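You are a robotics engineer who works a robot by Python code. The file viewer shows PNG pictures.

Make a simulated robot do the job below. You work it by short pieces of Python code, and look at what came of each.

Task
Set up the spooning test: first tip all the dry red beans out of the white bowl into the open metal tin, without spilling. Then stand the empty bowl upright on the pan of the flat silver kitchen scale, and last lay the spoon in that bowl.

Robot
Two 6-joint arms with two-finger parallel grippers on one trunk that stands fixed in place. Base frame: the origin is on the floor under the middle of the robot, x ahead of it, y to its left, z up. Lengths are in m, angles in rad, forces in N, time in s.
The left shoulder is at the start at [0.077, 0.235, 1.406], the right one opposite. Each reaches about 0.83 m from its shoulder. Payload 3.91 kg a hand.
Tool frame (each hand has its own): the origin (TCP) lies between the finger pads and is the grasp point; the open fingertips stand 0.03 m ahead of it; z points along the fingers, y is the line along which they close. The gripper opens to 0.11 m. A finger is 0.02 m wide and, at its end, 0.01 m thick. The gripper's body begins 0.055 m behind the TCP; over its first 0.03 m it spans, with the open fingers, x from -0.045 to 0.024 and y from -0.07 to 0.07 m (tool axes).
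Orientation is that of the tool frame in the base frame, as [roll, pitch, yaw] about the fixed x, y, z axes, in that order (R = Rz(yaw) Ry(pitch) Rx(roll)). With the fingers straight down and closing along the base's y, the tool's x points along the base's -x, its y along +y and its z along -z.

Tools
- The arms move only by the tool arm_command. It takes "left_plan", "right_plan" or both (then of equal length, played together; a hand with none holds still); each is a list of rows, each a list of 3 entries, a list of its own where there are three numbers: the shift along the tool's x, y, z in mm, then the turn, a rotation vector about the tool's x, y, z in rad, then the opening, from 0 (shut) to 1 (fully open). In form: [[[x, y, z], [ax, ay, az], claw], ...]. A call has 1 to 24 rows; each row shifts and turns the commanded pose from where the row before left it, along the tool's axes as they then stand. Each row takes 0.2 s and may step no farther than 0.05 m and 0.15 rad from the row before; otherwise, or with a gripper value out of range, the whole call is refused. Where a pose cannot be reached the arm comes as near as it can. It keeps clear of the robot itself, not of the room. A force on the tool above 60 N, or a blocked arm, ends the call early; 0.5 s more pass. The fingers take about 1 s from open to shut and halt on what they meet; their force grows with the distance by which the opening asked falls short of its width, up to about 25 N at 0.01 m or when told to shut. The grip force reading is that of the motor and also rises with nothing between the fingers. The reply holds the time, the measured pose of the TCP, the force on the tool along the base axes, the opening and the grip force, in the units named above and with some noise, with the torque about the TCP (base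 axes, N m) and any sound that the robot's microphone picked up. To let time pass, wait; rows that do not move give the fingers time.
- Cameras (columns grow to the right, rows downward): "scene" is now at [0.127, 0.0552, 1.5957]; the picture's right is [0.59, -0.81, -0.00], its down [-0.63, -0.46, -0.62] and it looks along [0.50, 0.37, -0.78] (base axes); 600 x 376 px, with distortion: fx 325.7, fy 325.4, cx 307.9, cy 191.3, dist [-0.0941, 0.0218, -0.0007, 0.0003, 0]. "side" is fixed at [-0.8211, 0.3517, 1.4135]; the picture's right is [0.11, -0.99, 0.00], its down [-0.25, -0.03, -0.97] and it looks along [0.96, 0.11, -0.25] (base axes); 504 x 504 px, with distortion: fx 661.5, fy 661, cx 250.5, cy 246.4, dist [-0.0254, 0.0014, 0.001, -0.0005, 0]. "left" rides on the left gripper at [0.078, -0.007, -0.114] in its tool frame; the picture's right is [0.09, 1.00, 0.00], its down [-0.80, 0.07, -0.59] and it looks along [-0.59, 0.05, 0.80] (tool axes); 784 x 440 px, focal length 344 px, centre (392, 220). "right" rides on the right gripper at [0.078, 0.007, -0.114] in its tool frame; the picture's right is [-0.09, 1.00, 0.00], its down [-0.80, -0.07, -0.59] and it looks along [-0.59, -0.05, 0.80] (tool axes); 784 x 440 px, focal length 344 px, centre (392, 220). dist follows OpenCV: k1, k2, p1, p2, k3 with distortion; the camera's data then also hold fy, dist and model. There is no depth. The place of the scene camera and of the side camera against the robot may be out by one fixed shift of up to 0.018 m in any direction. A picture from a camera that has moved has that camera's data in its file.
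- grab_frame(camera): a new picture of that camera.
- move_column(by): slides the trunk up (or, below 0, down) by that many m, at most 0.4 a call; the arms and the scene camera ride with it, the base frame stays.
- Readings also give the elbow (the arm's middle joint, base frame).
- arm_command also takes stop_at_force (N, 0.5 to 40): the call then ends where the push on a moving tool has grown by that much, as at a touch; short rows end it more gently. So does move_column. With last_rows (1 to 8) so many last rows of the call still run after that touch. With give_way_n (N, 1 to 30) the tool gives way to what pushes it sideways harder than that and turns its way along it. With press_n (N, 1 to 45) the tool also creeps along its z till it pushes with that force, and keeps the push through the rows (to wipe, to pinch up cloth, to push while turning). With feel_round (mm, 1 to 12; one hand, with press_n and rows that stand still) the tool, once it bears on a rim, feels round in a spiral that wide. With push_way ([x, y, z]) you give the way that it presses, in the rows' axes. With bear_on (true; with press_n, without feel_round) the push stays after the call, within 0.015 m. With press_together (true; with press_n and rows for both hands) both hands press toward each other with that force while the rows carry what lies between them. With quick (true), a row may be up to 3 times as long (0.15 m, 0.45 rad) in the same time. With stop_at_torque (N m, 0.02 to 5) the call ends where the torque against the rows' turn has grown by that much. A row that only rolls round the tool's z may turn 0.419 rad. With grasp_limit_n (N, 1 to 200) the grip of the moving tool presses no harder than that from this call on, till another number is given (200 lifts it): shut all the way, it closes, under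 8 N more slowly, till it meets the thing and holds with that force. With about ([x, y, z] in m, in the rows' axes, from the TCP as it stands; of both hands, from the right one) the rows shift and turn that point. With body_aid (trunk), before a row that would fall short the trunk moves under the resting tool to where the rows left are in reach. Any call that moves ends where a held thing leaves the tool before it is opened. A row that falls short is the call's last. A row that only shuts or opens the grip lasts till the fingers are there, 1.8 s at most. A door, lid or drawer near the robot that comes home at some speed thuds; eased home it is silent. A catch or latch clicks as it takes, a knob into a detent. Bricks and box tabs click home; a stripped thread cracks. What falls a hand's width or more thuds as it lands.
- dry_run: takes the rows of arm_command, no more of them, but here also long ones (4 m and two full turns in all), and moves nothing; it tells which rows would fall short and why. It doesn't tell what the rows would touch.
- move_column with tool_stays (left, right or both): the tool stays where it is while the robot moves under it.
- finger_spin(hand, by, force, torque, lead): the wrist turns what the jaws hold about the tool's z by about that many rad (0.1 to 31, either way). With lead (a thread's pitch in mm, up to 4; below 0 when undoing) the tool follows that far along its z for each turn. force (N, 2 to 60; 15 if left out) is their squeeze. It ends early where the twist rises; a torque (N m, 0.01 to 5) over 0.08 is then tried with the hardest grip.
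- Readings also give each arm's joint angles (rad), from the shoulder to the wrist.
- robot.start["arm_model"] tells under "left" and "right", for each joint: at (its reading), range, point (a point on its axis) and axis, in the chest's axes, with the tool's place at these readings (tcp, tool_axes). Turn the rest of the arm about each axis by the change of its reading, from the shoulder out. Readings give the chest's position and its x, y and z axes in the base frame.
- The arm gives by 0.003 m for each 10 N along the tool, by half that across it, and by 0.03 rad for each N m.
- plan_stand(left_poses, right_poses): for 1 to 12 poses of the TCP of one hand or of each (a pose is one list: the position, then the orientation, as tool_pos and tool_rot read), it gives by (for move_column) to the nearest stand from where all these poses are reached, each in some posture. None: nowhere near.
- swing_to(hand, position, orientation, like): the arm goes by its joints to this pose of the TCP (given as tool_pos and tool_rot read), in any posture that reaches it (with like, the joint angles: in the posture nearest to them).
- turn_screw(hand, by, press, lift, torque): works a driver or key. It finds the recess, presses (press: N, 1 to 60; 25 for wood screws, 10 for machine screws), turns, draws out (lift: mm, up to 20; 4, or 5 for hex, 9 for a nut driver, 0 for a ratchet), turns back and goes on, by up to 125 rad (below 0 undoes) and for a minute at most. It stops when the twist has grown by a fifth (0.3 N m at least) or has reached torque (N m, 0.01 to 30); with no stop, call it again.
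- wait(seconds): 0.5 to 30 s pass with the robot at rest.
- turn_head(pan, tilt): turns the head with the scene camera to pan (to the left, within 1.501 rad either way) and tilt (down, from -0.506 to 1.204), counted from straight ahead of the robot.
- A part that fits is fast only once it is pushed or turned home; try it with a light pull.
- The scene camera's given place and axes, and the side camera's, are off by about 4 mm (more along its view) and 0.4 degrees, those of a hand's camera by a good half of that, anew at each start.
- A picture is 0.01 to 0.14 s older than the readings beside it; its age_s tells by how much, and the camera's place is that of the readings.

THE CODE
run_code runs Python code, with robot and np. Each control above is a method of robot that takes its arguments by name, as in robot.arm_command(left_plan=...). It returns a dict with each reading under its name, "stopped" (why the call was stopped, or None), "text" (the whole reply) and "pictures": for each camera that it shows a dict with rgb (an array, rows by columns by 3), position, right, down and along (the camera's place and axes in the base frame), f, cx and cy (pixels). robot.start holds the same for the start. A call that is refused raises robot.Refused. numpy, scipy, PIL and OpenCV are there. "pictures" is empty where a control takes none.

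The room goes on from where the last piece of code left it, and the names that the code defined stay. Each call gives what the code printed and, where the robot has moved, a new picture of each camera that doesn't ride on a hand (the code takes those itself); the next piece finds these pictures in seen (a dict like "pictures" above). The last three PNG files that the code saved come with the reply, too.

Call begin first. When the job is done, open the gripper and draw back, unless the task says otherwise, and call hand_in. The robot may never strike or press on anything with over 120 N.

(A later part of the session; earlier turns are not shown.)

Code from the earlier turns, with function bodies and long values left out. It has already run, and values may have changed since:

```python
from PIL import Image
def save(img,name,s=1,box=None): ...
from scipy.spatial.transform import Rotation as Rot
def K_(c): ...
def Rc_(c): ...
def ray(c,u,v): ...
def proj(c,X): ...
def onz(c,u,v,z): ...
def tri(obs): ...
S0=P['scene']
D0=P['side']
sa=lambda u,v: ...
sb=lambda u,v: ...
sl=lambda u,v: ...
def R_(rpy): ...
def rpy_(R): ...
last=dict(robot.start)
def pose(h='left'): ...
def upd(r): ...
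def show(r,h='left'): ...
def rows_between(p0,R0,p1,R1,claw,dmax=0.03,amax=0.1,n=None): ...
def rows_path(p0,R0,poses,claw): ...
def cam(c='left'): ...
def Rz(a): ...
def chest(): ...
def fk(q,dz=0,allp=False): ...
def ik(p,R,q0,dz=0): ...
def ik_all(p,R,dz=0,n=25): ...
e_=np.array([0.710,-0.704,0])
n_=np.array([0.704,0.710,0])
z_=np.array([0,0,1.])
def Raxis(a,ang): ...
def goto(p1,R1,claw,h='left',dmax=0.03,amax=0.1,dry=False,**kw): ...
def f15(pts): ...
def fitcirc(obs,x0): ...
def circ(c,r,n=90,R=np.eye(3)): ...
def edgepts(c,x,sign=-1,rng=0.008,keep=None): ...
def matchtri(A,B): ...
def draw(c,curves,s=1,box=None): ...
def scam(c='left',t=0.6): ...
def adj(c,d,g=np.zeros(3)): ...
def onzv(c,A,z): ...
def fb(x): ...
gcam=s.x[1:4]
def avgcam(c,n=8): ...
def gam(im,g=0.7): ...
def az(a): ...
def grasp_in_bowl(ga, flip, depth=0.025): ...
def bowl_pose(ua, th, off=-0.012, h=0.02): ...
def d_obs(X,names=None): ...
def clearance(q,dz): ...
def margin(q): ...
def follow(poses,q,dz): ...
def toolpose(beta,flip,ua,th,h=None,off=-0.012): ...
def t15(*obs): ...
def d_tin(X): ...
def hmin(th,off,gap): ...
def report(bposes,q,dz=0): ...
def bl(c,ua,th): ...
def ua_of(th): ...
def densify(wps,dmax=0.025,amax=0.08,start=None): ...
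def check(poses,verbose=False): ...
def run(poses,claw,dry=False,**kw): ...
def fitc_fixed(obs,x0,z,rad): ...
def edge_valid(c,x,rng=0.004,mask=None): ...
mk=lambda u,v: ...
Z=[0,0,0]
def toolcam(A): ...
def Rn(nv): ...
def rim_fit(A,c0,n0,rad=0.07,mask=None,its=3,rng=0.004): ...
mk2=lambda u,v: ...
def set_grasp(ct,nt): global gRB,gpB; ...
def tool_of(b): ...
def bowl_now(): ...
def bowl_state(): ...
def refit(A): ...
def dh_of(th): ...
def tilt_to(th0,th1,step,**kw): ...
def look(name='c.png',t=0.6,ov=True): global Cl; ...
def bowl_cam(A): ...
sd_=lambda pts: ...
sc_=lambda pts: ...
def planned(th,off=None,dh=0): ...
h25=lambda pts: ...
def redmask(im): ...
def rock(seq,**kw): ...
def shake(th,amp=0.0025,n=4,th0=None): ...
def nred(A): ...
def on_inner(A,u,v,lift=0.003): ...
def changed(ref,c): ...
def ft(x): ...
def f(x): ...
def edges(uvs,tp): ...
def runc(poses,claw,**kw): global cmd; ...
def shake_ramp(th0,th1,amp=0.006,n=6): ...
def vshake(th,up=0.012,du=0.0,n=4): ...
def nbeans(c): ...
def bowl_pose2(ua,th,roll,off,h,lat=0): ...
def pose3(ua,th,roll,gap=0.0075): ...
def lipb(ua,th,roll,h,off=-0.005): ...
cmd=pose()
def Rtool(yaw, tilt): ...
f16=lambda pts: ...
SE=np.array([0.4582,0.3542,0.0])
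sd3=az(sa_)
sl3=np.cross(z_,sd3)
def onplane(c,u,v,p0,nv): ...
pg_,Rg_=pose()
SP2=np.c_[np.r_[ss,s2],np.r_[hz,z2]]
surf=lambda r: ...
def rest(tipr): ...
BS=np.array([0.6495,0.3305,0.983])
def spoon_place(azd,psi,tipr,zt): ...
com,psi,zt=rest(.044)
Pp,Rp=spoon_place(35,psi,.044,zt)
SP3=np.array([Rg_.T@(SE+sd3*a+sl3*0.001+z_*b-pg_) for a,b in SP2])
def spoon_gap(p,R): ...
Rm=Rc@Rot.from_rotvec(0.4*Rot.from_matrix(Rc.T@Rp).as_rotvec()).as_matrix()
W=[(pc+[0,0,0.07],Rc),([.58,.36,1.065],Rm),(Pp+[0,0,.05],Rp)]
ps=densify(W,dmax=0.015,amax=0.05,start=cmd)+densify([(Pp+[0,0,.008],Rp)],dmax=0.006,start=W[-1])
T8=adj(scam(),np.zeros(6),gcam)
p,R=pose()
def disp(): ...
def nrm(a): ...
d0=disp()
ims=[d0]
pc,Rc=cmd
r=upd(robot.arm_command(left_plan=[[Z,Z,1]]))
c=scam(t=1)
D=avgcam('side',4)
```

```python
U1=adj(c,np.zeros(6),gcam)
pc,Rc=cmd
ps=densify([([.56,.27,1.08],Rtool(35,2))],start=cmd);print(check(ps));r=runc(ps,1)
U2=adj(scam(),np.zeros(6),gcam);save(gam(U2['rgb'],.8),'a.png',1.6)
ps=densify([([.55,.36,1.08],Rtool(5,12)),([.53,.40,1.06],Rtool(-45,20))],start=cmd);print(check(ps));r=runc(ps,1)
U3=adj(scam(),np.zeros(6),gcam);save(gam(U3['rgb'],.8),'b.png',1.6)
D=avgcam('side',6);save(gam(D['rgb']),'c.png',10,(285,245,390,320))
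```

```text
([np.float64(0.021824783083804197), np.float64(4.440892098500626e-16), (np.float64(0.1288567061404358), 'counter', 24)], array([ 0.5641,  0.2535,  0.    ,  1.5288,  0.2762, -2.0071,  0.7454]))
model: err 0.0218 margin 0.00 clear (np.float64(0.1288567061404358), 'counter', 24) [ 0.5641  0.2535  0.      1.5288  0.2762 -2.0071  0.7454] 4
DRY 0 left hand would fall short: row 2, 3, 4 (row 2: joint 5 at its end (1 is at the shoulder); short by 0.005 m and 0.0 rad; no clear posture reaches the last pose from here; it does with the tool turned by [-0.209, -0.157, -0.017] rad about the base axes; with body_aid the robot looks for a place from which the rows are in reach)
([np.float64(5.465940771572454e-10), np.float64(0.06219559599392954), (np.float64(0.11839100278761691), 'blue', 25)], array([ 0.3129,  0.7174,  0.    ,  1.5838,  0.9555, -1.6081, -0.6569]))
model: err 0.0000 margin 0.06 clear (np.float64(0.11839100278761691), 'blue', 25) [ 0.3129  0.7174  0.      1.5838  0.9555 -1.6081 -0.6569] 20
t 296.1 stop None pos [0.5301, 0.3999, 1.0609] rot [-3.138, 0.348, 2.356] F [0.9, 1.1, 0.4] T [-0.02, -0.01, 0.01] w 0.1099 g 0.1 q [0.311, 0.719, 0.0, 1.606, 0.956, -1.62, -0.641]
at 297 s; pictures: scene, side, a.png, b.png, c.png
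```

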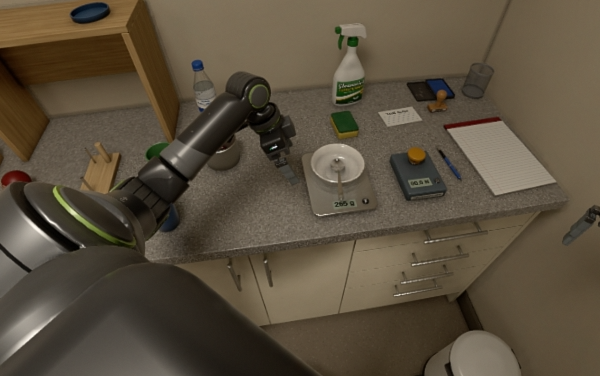

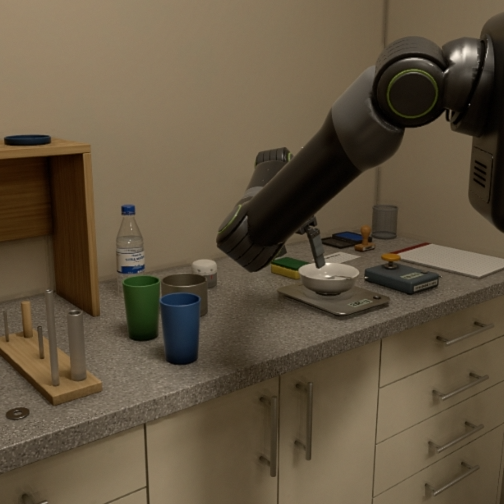

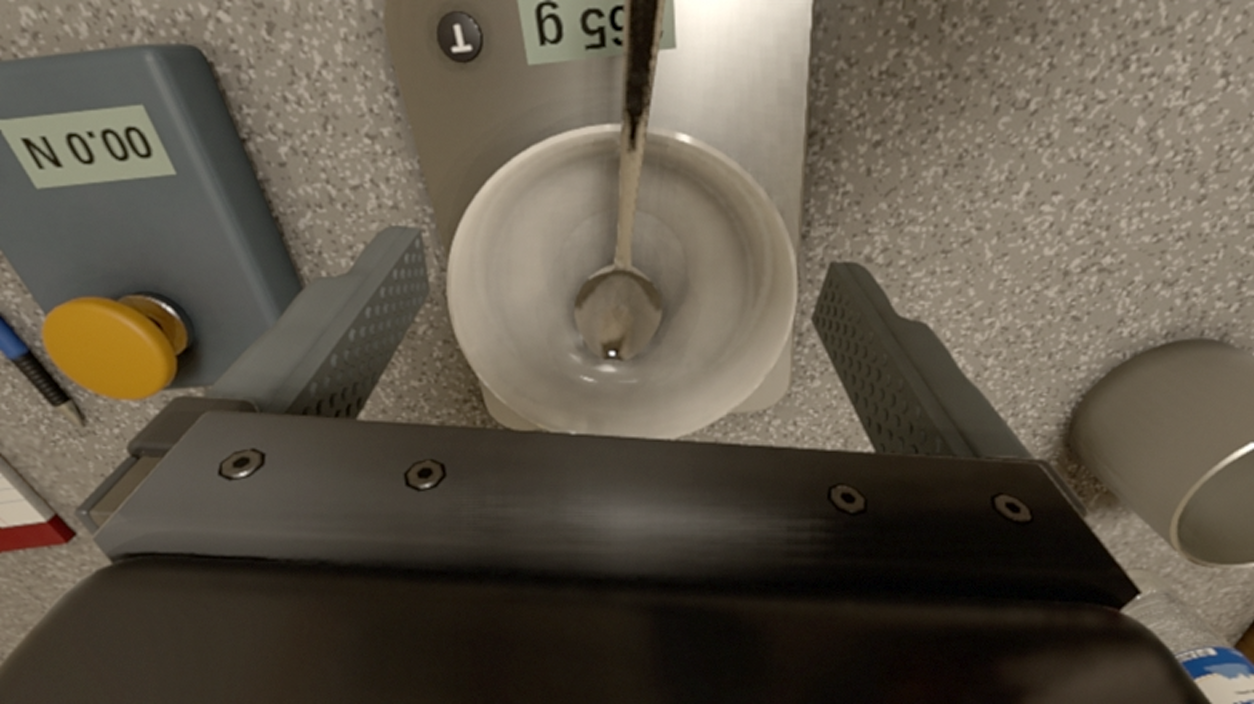

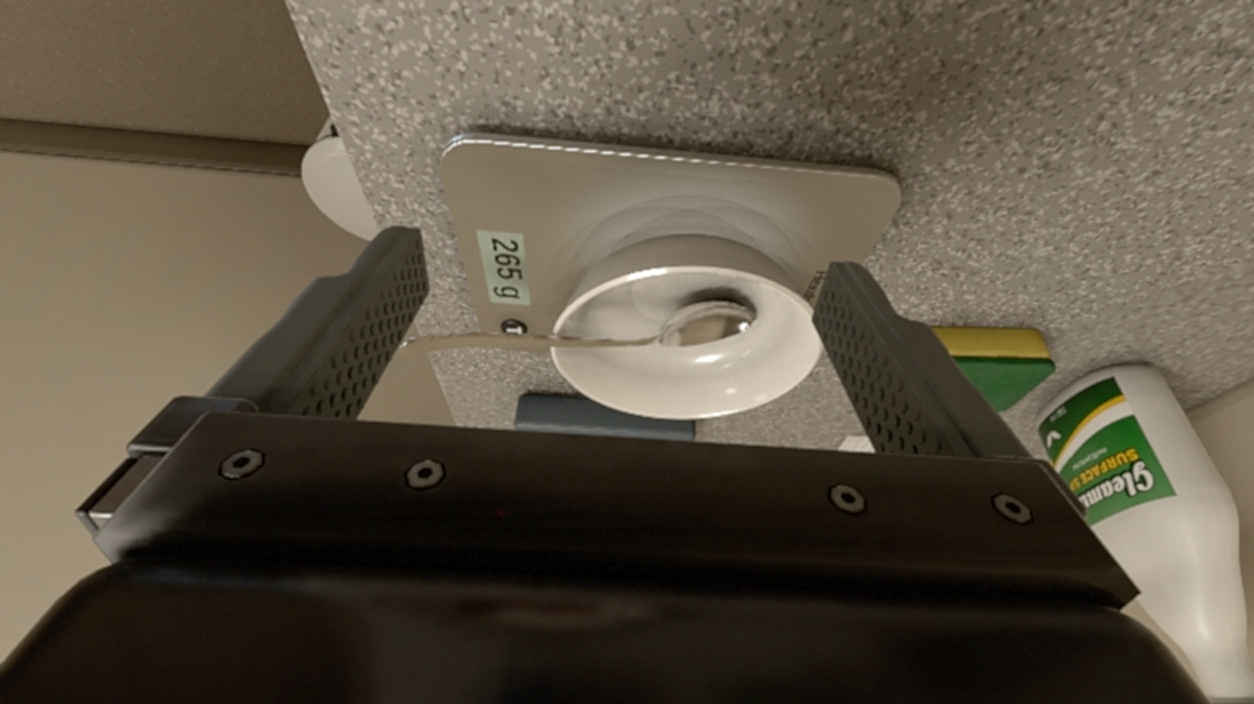

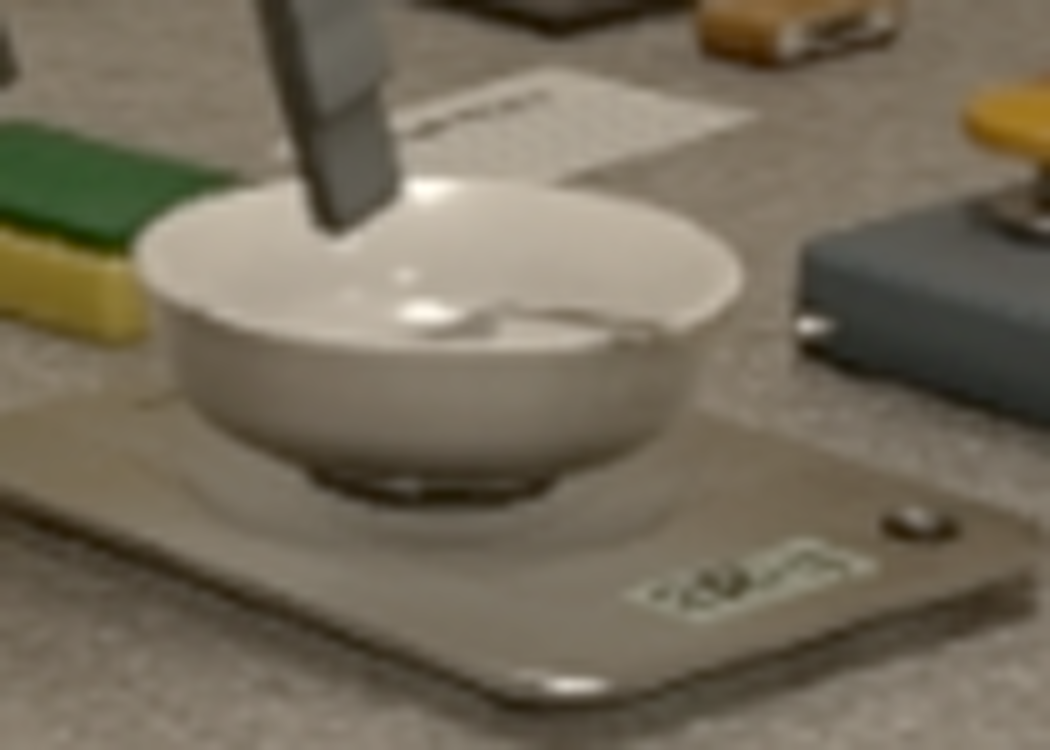

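```python
d35=az(np.radians(35));l35=np.cross(z_,d35)
tipX,e=tri([(U2,*f16([(612,359)])[0]),(U3,*f16([(754,318)])[0])]);print('tip',(tipX-BS)@d35,(tipX-BS)@l35,tipX[2]-BS[2],e)
nk,e=tri([(U2,*f16([(623,265)])[0]),(U3,*f16([(659,341)])[0])]);print('neck',(nk-BS)@d35,(nk-BS)@l35,nk[2]-BS[2],e)
for uv in f16([(399,346),(450,341),(500,341),(553,342),(600,343),(659,341),(754,318)]):
    X=onplane(U3,*uv,nk,l35);print(round((X-BS)@d35,4),round(X[2]-BS[2],4))
xs=np.r_[BS,.07]
for it in range(3):
    xs,sd=fitc_fixed([(U3,f16([(551,345),(575,298),(620,275),(680,266),(750,276),(800,298),(810,370),(770,402),(700,418),(620,405),(575,382)]))],xs[:2],0.983,.07)
print('bowl',xs,sd,(xs[:3]-BS)@d35,'s,t',xs[:3]@e_,xs[:3]@n_)
save(gam(U3['rgb'],.9)[::-1,::-1],'c.png',4,(250,150,560,370))
```

```text
tip 0.04846324297796978 -0.0017167560735851424 -0.041268976689115666 [array([-0. , -0.5]), array([0.4, 0.3])]
neck -0.012363753576332286 -0.0007397578883234074 -0.01193639258075685 [array([-0.1,  1.7]), array([-1.1, -0.5])]
-0.1388 0.0182
-0.1171 0.0108
-0.0939 0.0059
-0.0679 0.001
-0.0436 -0.0035
-0.0113 -0.0116
0.0475 -0.0406
bowl [0.6472 0.336  0.983  0.07  ] 0.001760333674187569 0.0013216574537159896 s,t 0.22296856278145727 0.6942405542880409
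at 297 s; pictures: c.png
```

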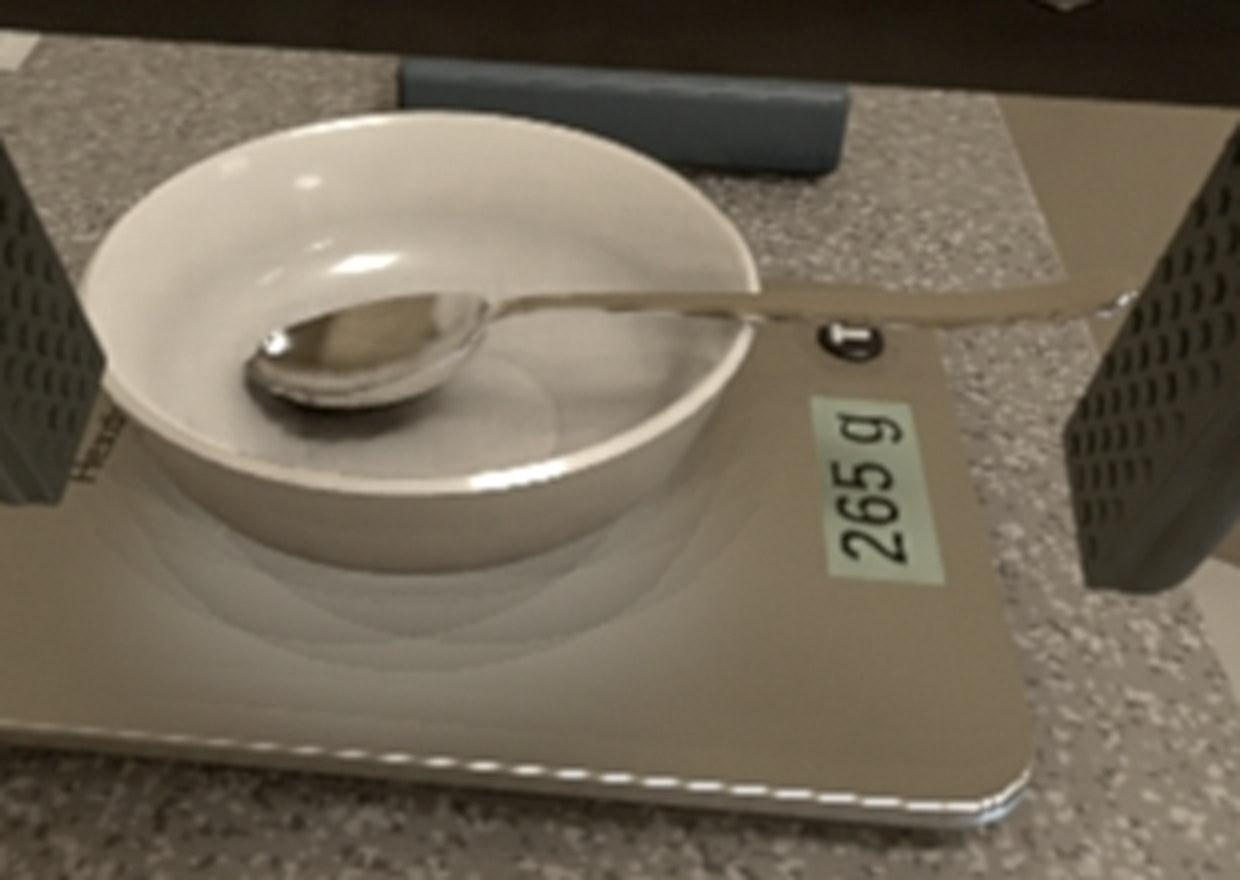

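```python
ps=densify([([.47,.45,1.12],Rtool(0,18)),([.38,.52,1.15],Rtool(40,16))],start=cmd);print(check(ps));r=runc(ps,1)
r=upd(robot.wait(seconds=5));show(r)
c=cam();save(gam(c['rgb'],.8),'c.png',1.5)
S=avgcam('scene',5);D=avgcam('side',5)
save(np.vstack([gam(S0['rgb'])[10:260,60:580],gam(S['rgb'])[10:260,60:580]]),'a.png',2.4)
save(np.vstack([gam(D0['rgb'])[190:420],gam(D['rgb'])[190:420]]),'b.png',2.4)
```

```text
([np.float64(2.1852604549986046e-08), np.float64(0.4034856672356759), (np.float64(0.11962017139508369), 'blue', 25)], array([-0.2423,  1.5347,  0.    ,  2.0405,  1.1752, -1.2588,  1.1832]))
model: err 0.0000 margin 0.40 clear (np.float64(0.11962017139508369), 'blue', 25) [-0.2423  1.5347  0.      2.0405  1.1752 -1.2588  1.1832] 19
t 301.1 stop None pos [0.3824, 0.5193, 1.152] rot [-3.141, 0.277, -2.45] F [1.2, 0.3, -0.3] T [0.01, -0.01, -0.02] w 0.1099 g 0.0 q [-0.26, 1.567, 0.0, 2.056, 1.19, -1.23, 1.199]
t 306.1 stop None pos [0.3825, 0.5195, 1.1523] rot [-3.141, 0.277, -2.45] F [-0.6, 0.7, -0.5] T [0.02, -0.01, 0.01] w 0.1099 g 0.1 q [-0.26, 1.569, 0.0, 2.054, 1.192, -1.23, 1.197]
at 306 s; pictures: scene, side, c.png, a.png, b.png
```

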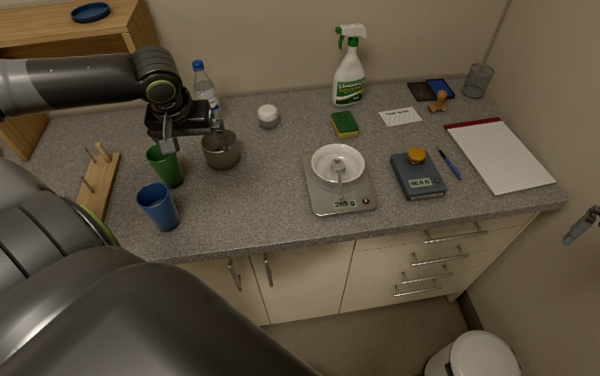

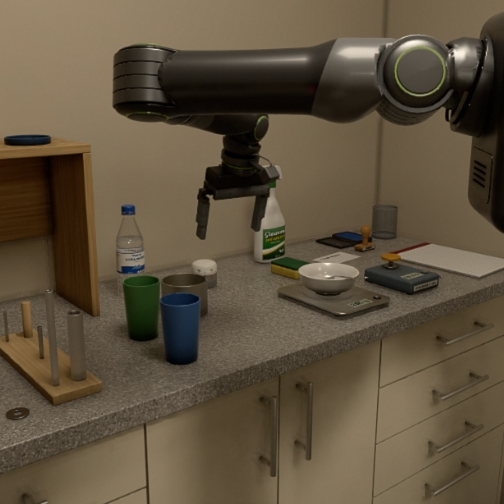

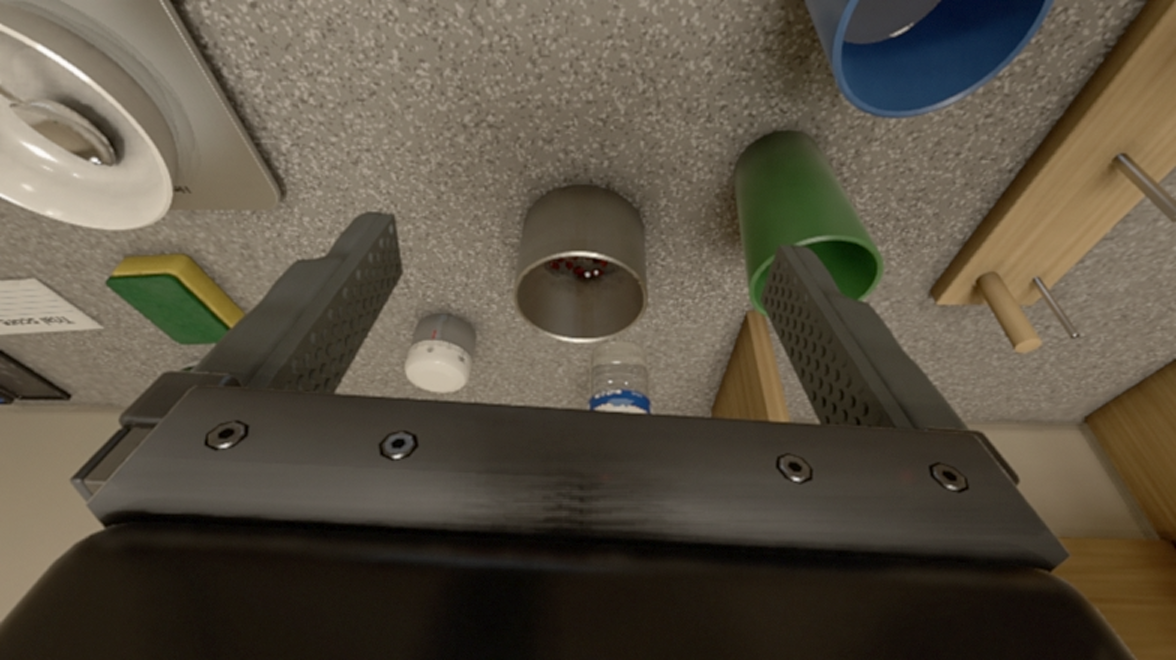

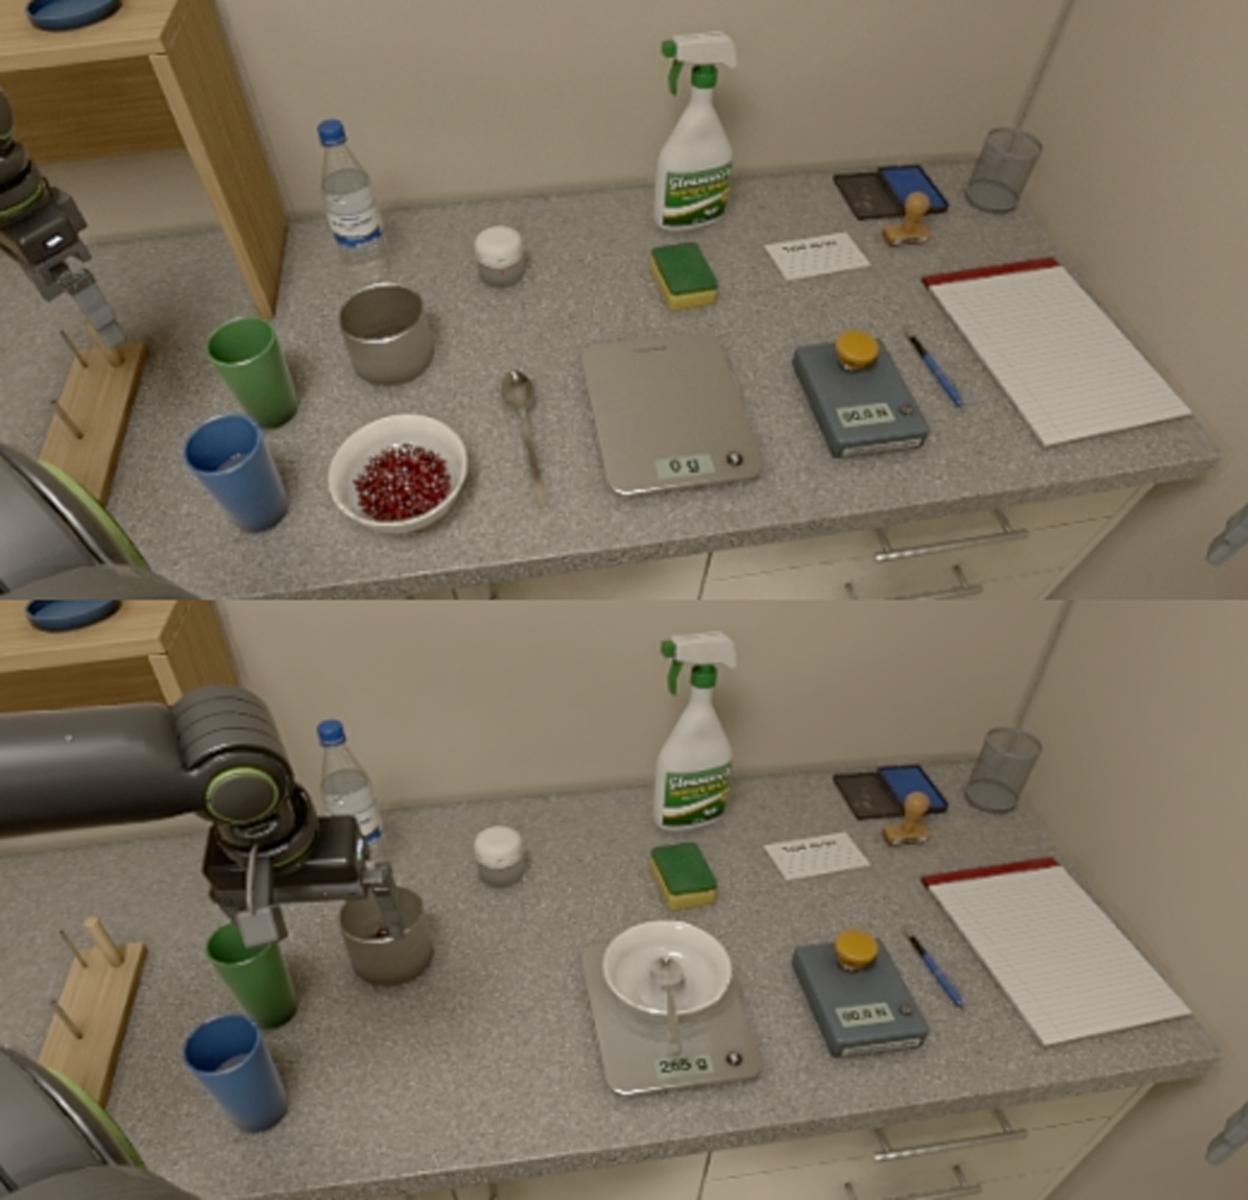

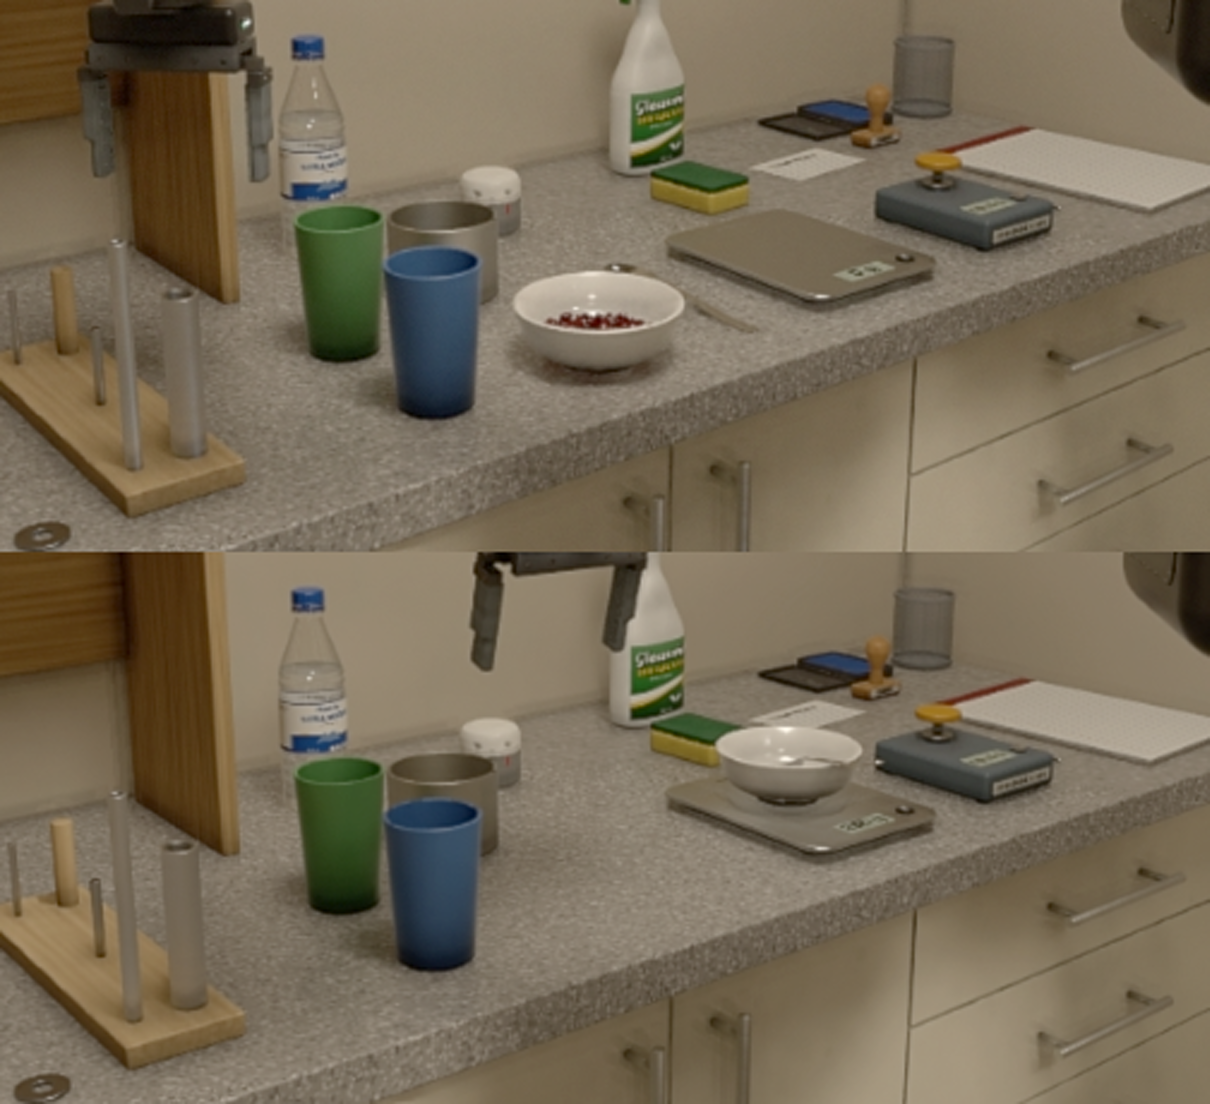

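Request:
hand_in()

```text
Handed in.
```

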